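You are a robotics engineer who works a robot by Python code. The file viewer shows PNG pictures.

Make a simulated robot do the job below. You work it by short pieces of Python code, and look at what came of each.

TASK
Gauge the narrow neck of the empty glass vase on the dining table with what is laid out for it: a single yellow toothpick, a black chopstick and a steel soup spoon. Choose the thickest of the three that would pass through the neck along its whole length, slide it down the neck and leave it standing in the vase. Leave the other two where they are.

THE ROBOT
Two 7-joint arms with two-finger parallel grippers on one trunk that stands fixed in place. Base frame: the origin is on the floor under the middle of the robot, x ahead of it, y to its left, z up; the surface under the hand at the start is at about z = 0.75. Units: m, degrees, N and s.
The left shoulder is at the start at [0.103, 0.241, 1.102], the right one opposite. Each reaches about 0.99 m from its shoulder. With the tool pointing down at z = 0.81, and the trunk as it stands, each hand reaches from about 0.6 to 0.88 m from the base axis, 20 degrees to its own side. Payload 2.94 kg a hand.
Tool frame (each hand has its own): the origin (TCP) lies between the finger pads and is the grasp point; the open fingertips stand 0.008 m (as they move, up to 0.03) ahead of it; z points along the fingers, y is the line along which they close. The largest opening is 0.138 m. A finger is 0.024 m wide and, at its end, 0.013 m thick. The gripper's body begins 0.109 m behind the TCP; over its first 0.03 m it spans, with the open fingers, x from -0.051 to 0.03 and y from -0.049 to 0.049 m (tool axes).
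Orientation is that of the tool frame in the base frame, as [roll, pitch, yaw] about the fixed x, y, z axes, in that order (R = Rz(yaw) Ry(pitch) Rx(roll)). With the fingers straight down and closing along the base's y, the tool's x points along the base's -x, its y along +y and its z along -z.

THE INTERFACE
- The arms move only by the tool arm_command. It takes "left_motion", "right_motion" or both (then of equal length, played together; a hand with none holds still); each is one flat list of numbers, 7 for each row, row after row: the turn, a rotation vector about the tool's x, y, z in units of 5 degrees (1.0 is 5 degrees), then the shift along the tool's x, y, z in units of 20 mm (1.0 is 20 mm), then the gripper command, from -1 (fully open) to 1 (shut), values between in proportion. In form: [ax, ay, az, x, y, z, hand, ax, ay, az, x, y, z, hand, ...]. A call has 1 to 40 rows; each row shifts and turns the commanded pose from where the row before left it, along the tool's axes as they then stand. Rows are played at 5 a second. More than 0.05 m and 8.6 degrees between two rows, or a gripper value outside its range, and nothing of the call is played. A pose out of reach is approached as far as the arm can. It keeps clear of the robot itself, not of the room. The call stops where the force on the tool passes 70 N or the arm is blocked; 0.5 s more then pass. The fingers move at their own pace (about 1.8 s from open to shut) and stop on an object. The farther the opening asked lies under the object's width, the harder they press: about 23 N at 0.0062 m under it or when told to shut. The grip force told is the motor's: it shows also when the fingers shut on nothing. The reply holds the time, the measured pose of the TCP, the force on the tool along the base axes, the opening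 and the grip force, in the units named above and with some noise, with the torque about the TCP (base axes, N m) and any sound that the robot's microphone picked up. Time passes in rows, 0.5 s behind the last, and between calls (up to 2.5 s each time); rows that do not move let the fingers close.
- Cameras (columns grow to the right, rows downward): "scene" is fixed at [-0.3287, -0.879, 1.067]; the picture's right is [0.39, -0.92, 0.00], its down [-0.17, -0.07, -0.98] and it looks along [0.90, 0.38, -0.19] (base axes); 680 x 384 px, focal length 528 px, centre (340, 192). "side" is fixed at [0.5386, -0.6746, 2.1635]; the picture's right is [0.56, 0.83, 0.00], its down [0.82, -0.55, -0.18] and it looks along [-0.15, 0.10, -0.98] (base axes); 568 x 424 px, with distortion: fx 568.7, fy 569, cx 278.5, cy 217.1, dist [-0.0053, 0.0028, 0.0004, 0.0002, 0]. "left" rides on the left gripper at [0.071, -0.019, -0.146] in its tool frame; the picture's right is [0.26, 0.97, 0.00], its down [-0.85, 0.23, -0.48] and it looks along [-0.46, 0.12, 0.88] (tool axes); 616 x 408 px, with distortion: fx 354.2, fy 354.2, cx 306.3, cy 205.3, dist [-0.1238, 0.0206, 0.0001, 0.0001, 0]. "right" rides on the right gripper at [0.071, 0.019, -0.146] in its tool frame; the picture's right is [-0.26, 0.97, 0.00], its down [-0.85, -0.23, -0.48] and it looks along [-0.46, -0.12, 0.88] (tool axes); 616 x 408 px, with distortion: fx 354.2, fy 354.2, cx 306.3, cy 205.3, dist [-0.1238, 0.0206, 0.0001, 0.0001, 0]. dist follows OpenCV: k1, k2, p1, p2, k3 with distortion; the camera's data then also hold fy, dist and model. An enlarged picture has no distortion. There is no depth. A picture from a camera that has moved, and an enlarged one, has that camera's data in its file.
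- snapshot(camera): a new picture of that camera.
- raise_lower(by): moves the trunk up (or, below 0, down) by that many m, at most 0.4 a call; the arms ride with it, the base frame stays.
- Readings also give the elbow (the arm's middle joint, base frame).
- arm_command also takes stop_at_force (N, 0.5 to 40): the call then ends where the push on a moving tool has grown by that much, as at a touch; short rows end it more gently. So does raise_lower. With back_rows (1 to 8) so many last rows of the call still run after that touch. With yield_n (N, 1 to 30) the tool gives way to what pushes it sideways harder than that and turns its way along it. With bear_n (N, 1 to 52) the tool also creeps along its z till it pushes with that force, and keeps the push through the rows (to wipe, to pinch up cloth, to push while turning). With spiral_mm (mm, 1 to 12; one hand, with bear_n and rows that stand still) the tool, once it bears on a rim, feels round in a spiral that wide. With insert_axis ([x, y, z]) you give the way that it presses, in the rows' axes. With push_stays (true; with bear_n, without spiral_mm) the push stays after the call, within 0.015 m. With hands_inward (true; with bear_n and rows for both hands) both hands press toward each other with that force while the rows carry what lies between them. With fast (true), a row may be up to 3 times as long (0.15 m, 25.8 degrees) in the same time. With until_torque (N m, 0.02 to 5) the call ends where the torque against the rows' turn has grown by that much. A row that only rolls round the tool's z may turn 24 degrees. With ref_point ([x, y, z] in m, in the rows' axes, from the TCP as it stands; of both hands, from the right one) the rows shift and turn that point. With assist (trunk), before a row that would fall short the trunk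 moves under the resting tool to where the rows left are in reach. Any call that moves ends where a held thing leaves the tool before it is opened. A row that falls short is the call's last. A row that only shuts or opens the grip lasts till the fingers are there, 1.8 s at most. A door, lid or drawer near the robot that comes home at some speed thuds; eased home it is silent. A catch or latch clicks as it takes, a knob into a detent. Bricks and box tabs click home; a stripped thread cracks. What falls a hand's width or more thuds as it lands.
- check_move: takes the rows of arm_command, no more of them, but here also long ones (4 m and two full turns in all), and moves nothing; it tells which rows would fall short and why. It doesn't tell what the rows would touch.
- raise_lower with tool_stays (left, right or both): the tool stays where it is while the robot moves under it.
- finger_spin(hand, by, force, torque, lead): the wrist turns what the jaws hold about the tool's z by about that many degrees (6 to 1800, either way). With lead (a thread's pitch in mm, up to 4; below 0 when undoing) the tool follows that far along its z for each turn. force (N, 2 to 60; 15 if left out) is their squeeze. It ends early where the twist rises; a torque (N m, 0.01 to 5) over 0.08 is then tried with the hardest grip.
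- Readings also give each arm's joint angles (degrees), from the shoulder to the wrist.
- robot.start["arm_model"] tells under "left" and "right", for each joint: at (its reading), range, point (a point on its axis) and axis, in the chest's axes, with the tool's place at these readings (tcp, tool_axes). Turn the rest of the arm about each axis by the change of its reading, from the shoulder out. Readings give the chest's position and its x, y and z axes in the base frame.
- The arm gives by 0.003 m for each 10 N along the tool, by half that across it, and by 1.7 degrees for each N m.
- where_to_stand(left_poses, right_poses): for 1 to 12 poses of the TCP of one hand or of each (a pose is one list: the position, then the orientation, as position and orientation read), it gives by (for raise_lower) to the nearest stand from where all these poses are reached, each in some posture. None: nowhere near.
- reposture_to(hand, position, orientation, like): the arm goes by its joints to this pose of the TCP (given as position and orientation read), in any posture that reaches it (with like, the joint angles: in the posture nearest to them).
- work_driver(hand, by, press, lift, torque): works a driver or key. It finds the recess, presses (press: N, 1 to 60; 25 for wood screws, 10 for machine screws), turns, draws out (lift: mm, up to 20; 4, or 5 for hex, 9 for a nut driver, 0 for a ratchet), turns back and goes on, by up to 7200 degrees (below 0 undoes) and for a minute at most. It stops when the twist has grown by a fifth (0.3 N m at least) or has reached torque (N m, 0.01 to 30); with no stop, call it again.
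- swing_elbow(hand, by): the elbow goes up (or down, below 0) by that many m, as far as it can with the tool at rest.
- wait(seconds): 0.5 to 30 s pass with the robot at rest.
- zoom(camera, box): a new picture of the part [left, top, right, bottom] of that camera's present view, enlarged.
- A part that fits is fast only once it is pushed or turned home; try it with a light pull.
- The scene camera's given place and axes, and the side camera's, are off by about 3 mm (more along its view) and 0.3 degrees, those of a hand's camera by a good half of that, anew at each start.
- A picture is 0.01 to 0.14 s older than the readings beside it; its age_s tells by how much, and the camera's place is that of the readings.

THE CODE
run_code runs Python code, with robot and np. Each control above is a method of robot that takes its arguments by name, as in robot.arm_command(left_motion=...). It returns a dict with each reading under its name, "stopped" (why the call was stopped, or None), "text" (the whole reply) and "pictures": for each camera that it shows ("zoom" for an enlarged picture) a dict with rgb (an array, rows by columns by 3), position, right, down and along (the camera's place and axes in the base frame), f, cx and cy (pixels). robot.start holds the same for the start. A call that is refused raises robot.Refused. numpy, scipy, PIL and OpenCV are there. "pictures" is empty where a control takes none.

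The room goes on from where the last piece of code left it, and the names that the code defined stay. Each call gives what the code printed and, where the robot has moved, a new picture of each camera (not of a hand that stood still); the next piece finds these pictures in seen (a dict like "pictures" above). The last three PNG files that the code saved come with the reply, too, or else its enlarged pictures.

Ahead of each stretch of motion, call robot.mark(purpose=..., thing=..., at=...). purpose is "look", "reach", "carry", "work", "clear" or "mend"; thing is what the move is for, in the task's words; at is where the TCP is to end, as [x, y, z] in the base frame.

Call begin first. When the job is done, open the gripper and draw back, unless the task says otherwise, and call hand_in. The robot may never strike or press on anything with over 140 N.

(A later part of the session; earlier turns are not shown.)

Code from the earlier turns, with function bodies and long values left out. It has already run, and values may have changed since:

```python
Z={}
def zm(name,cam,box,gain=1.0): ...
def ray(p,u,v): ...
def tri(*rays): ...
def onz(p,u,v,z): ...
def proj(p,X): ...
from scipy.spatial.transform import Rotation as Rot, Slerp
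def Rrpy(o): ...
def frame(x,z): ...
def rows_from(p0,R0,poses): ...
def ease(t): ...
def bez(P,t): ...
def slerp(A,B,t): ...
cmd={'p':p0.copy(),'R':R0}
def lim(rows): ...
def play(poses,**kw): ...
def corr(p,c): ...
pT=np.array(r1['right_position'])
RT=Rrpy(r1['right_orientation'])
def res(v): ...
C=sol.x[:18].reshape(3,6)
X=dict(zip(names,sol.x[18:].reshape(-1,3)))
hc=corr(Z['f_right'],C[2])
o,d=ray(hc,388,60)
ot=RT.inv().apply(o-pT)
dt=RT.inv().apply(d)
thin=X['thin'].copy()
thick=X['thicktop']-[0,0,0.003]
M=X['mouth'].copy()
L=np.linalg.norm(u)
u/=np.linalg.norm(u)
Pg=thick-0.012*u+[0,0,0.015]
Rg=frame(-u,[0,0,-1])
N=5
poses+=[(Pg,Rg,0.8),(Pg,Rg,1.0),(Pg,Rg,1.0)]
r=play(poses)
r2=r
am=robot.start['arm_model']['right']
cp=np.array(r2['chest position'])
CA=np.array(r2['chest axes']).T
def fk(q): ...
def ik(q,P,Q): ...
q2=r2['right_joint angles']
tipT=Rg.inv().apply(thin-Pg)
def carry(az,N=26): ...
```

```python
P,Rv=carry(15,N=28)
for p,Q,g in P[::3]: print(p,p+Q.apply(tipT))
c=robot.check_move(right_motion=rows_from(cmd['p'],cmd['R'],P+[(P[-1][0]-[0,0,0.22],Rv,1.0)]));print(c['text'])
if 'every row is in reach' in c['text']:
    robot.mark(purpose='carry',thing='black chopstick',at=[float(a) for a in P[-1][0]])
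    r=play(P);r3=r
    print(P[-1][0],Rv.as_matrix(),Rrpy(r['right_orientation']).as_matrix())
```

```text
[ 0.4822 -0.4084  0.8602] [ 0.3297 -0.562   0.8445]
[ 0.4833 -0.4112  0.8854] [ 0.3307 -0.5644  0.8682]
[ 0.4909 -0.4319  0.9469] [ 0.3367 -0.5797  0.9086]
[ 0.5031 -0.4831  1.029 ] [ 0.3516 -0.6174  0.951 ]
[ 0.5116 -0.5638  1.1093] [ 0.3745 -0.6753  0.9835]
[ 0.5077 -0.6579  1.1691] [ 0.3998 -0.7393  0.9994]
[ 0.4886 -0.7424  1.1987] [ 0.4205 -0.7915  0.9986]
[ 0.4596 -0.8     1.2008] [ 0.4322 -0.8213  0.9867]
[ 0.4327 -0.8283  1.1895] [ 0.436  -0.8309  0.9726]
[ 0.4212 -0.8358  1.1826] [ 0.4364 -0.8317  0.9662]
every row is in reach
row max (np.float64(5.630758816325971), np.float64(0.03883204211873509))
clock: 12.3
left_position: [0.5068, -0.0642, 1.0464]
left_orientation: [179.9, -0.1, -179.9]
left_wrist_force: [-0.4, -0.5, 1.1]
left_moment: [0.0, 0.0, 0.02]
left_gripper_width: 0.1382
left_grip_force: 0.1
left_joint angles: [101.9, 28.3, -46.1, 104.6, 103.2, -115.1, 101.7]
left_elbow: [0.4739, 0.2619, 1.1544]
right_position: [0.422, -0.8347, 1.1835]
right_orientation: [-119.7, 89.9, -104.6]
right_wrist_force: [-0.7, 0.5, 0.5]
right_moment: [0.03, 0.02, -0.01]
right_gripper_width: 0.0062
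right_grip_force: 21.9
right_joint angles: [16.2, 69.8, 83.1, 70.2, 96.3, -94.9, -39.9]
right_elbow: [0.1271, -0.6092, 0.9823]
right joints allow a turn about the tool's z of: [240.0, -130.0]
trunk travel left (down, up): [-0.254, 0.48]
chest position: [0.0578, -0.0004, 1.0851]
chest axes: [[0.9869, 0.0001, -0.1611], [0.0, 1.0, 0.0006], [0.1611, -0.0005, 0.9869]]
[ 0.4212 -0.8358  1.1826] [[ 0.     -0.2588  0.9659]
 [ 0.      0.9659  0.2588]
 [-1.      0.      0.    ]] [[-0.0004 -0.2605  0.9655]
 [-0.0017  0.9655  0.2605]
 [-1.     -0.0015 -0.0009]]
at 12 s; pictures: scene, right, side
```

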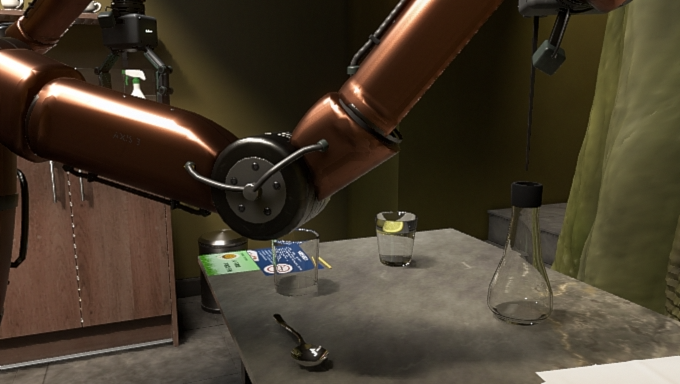

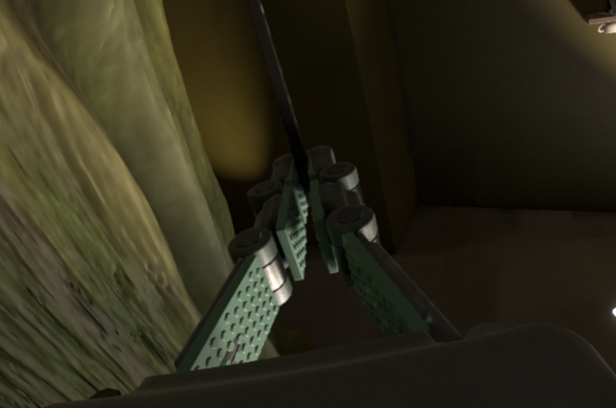

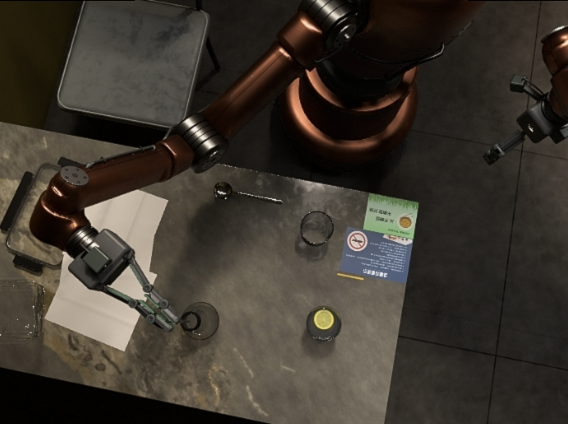

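```python
zm('i_scene','scene',[480,145,574,210],2.0)
zm('i_side','side',[150,290,230,355],1.8)
zm('i_right','right',[230,100,390,230],2.0)
tp=np.array(r3['right_position'])+Rrpy(r3['right_orientation']).apply(tipT)
print(tp,proj(corr(Z['i_scene'],C[0]),tp),proj(corr(Z['i_side'],C[1]),tp))
```

```text
i_scene 5.91 times; it has an f, cx and cy of its own (384, 680, 3) 3116.4 -764.7 277.7
i_side 6.48 times; it has an f, cx and cy of its own (421, 568, 3) 3683.2 857.3 -472.0
i_right 3.11 times; it has an f, cx and cy of its own (411, 616, 3) 1101.5 296.0 333.2
[ 0.4371 -0.831   0.9671] [343.9542 140.1317] [275.1769 203.0379]
at 12 s; pictures: i_scene.png, i_side.png, i_right.png
```

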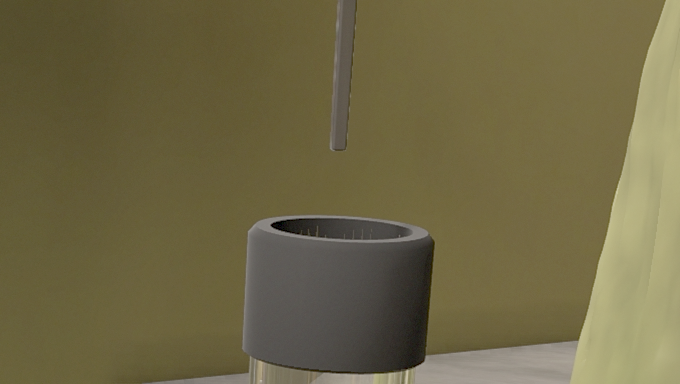

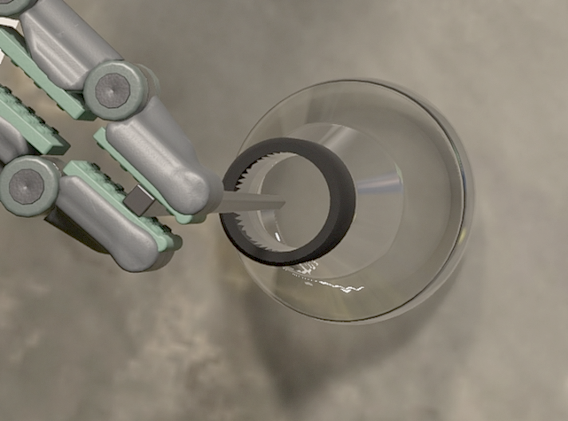

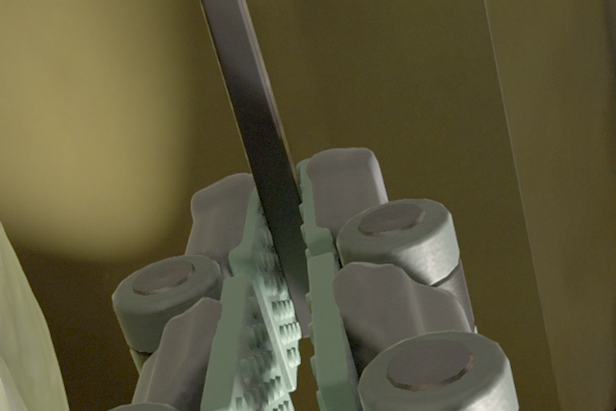

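```python
t,e=tri(ray(corr(Z['i_scene'],C[0]),338,149),ray(corr(Z['i_side'],C[1]),281,203));print(t,e)
a=cmd['p'].copy()
off=np.r_[(M-t)[:2]*0.5,0];print(off)
b=a+off+[0,0,-0.188]
N=14
poses=[(a+off*min(1,i/3)+np.array([0,0,-0.188])*ease(i/N),Rv,1.0) for i in range(1,N+1)]
robot.mark(purpose='carry',thing='black chopstick',at=[float(b[0]),float(b[1]),0.973])
r=play(poses)
if not r['stopped']:
    poses=[(b+[0,0,-0.002*i],Rv,1.0) for i in range(1,14)]
    r=play(poses,stop_at_force=1.5)
r4=r
```

```text
[ 0.4379 -0.8297  0.9648] [0.0, 0.0]
[-0.0008 -0.001   0.    ]
row max (np.float64(2.128481664840591e-14), np.float64(0.020005830903790267))
clock: 15.6
left_position: [0.5068, -0.0642, 1.0464]
left_orientation: [179.9, -0.1, -179.9]
left_wrist_force: [-0.6, -0.8, -0.5]
left_moment: [-0.01, -0.03, 0.03]
left_gripper_width: 0.1382
left_grip_force: 0.0
left_joint angles: [101.9, 28.3, -46.1, 104.6, 103.2, -115.0, 101.7]
left_elbow: [0.4734, 0.2605, 1.1517]
right_position: [0.4213, -0.8363, 0.9952]
right_orientation: [-118.2, 89.8, -103.1]
right_wrist_force: [-0.3, -0.7, 0.2]
right_moment: [-0.03, -0.01, 0.0]
right_gripper_width: 0.0062
right_grip_force: 21.4
right_joint angles: [13.4, 53.5, 84.1, 70.8, 95.2, -95.7, -55.8]
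right_elbow: [0.1193, -0.5643, 0.8834]
right joints allow a turn about the tool's z of: [230.0, -110.0]
trunk travel left (down, up): [-0.254, 0.48]
chest position: [0.0578, -0.0004, 1.0851]
chest axes: [[0.9869, 0.0001, -0.1611], [0.0, 1.0, 0.0005], [0.1611, -0.0005, 0.9869]]
row max (np.float64(0.0), np.float64(0.0020000000000000018))
clock: 18.8
left_position: [0.5067, -0.0641, 1.0463]
left_orientation: [179.9, -0.1, -179.9]
left_wrist_force: [-0.2, 0.2, 0.5]
left_moment: [0.01, 0.0, -0.01]
left_gripper_width: 0.1382
left_grip_force: 0.0
left_joint angles: [101.9, 28.3, -46.1, 104.5, 103.2, -115.1, 101.7]
left_elbow: [0.4734, 0.2605, 1.1517]
right_position: [0.4189, -0.8362, 0.9744]
right_orientation: [-124.8, 89.8, -109.8]
right_wrist_force: [0.1, 0.3, -0.4]
right_moment: [0.0, -0.02, 0.0]
right_gripper_width: 0.0062
right_grip_force: 21.8
right_joint angles: [13.1, 52.3, 84.1, 69.7, 95.2, -95.8, -58.2]
right_elbow: [0.1168, -0.5627, 0.8746]
right joints allow a turn about the tool's z of: [230.0, -110.0]
trunk travel left (down, up): [-0.255, 0.479]
chest position: [0.0578, -0.0003, 1.0851]
chest axes: [[0.9869, 0.0001, -0.1611], [0.0, 1.0, 0.0004], [0.1611, -0.0004, 0.9869]]
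stopped in row 13 (right hand): the force on the tool changed by as much as was asked; the commanded pose now lies on the row's line, as far along as the tool got
at 19 s; pictures: scene, right, side
```

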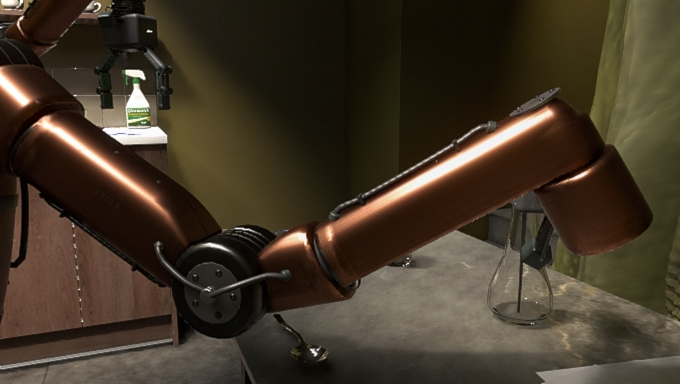

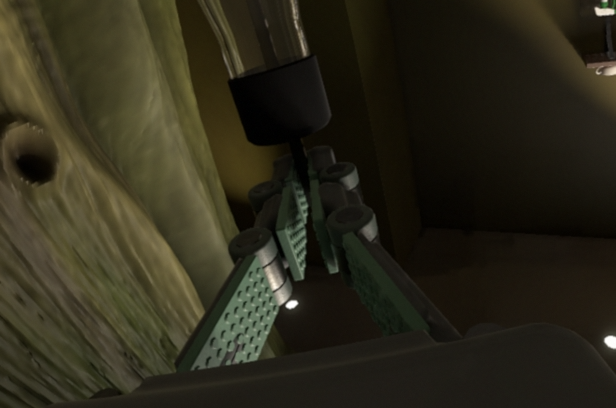

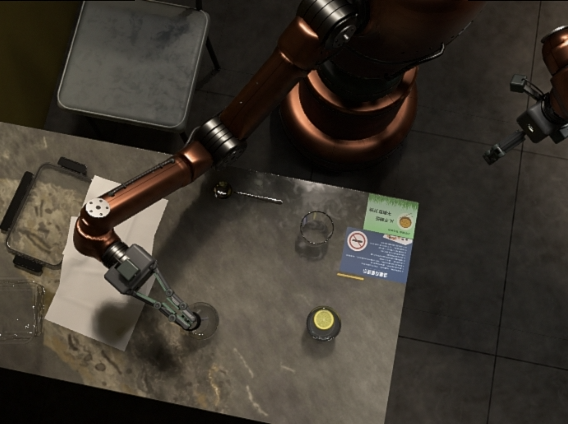

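```python
zm('j_scene','scene',[470,240,570,335],1.8)
zm('j_right','right',[210,60,390,230],2.0)
zm('j_side','side',[150,290,230,355],1.8)
print(proj(corr(Z['j_scene'],C[0]),[M[0],M[1],0.749]),proj(corr(Z['j_scene'],C[0]),[M[0],M[1],0.756]))
```

```text
j_scene 4.04 times; it has an f, cx and cy of its own (384, 680, 3) 2132.3 -387.6 -194.0
j_right 2.35 times; it has an f, cx and cy of its own (411, 616, 3) 832.0 323.5 351.9
j_side 6.48 times; it has an f, cx and cy of its own (421, 568, 3) 3683.2 857.3 -472.0
[331.9394 312.6456] [333.1934 294.3541]
at 19 s; pictures: j_scene.png, j_right.png, j_side.png
```

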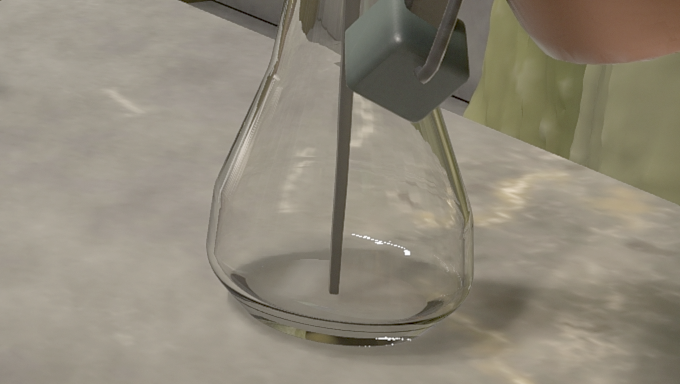

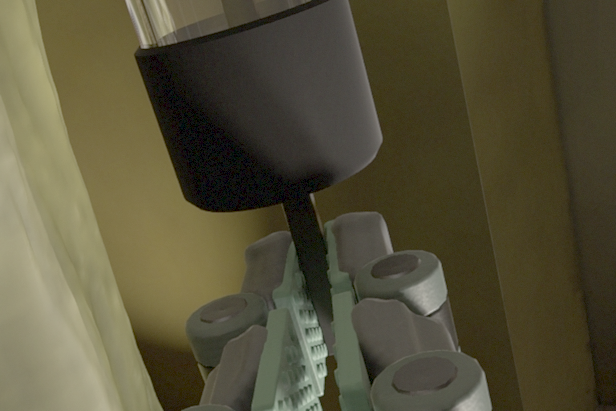

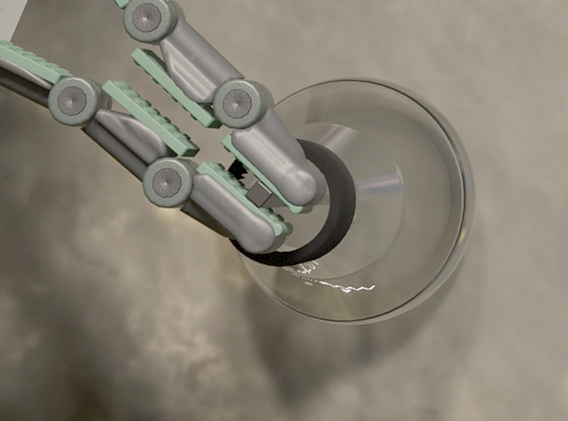

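```python
a=cmd['p'].copy();Rc=cmd['R']
back=-Rv.apply([0,0,1])
end=a+0.09*back+[0,0,0.10]
poses=[(a,Rc,g) for g in (0.75,0.5,0.25,0.0,-0.25)]
N=8
poses+=[(a+(end-a)*ease(i/N),Rc,max(-1,-0.25-0.25*i)) for i in range(1,N+1)]
c=robot.check_move(right_motion=rows_from(a,Rc,poses));print(c['text'])
if 'every row is in reach' in c['text']:
    robot.mark(purpose='clear',thing='black chopstick',at=[float(x) for x in end])
    r=play(poses)
    zm('k_scene','scene',[440,145,610,335],1.6)
    zm('k_side','side',[150,290,230,355],1.8)
    zm('k_side2','side',[200,170,420,350],1.4)
```

```text
every row is in reach
row max (np.float64(0.0), np.float64(0.02470001289892439))
clock: 23.3
left_position: [0.5066, -0.0641, 1.0465]
left_orientation: [179.9, -0.1, -179.9]
left_wrist_force: [-0.7, 0.2, -0.7]
left_moment: [-0.01, -0.05, 0.01]
left_gripper_width: 0.1382
left_grip_force: 0.0
left_joint angles: [102.0, 28.3, -46.1, 104.5, 103.2, -115.1, 101.7]
left_elbow: [0.4742, 0.2606, 1.1499]
right_position: [0.3307, -0.8587, 1.0728]
right_orientation: [143.0, 89.8, 158.1]
right_wrist_force: [0.5, 0.8, 0.8]
right_moment: [-0.03, -0.02, 0.0]
right_gripper_width: 0.1381
right_grip_force: 0.0
right_joint angles: [2.3, 62.4, 93.3, 66.2, 103.2, -99.9, -50.7]
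right_elbow: [0.061, -0.5947, 0.9328]
right joints allow a turn about the tool's z of: [250.0, -120.0]
trunk travel left (down, up): [-0.255, 0.479]
chest position: [0.0578, -0.0004, 1.0847]
chest axes: [[0.9869, 0.0002, -0.1614], [-0.0001, 1.0, 0.0006], [0.1614, -0.0005, 0.9869]]
k_scene 2.02 times; it has an f, cx and cy of its own (384, 680, 3) 1066.1 -7.2 95.0
k_side 6.48 times; it has an f, cx and cy of its own (421, 568, 3) 3683.2 857.3 -472.0
k_side2 2.34 times; it has an f, cx and cy of its own (421, 568, 3) 1331.1 210.2 110.1
at 23 s; pictures: scene, right, side, k_scene.png, k_side.png, k_side2.png
```

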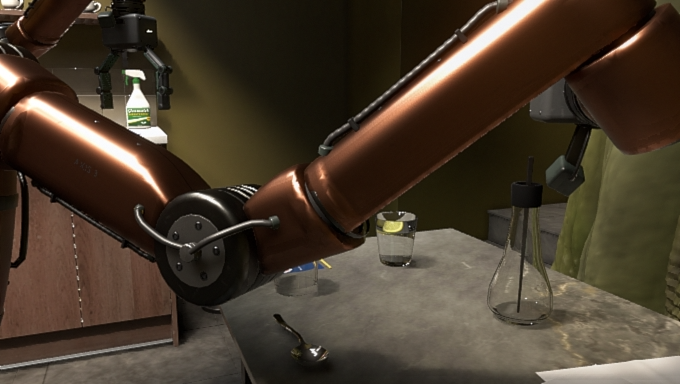

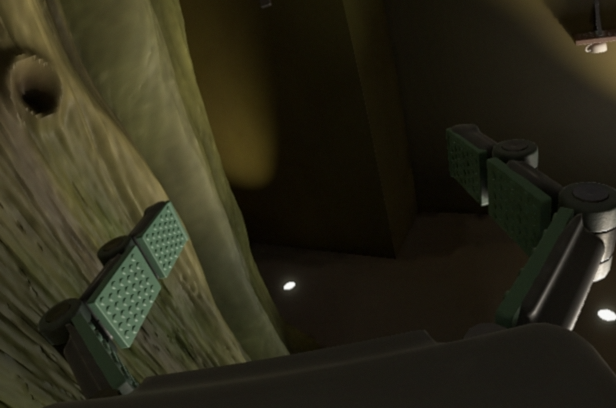

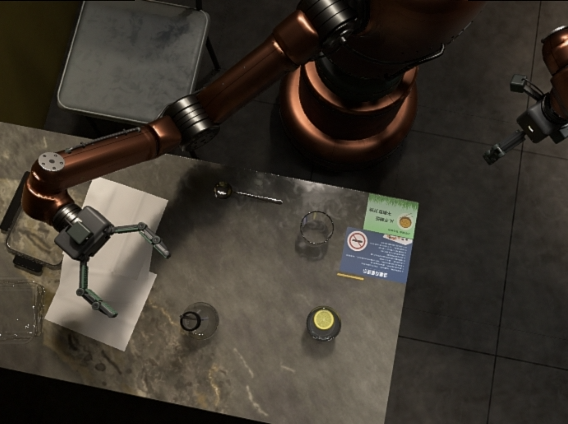

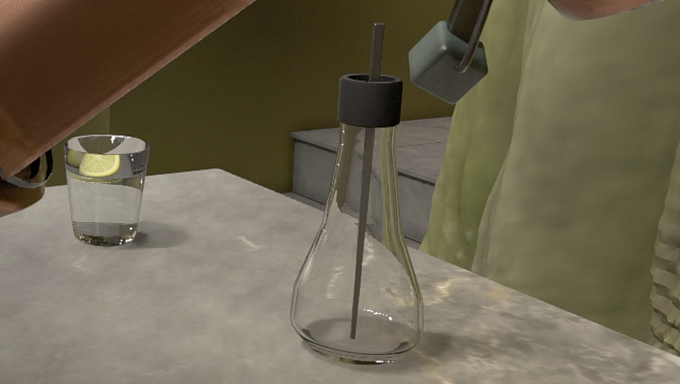

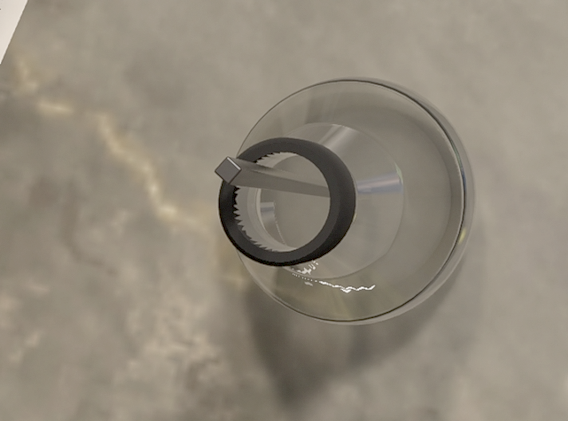

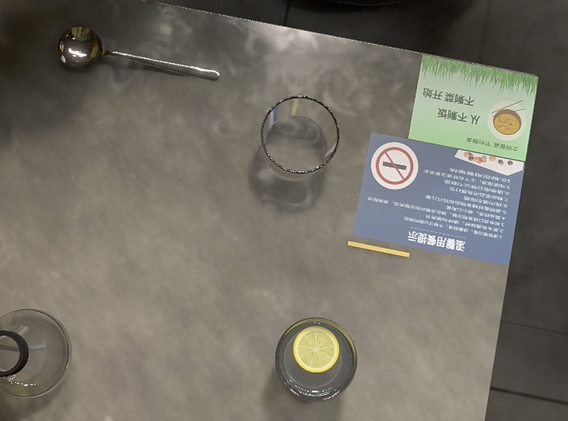

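Request:
hand_in()

```text
Handed in.
```

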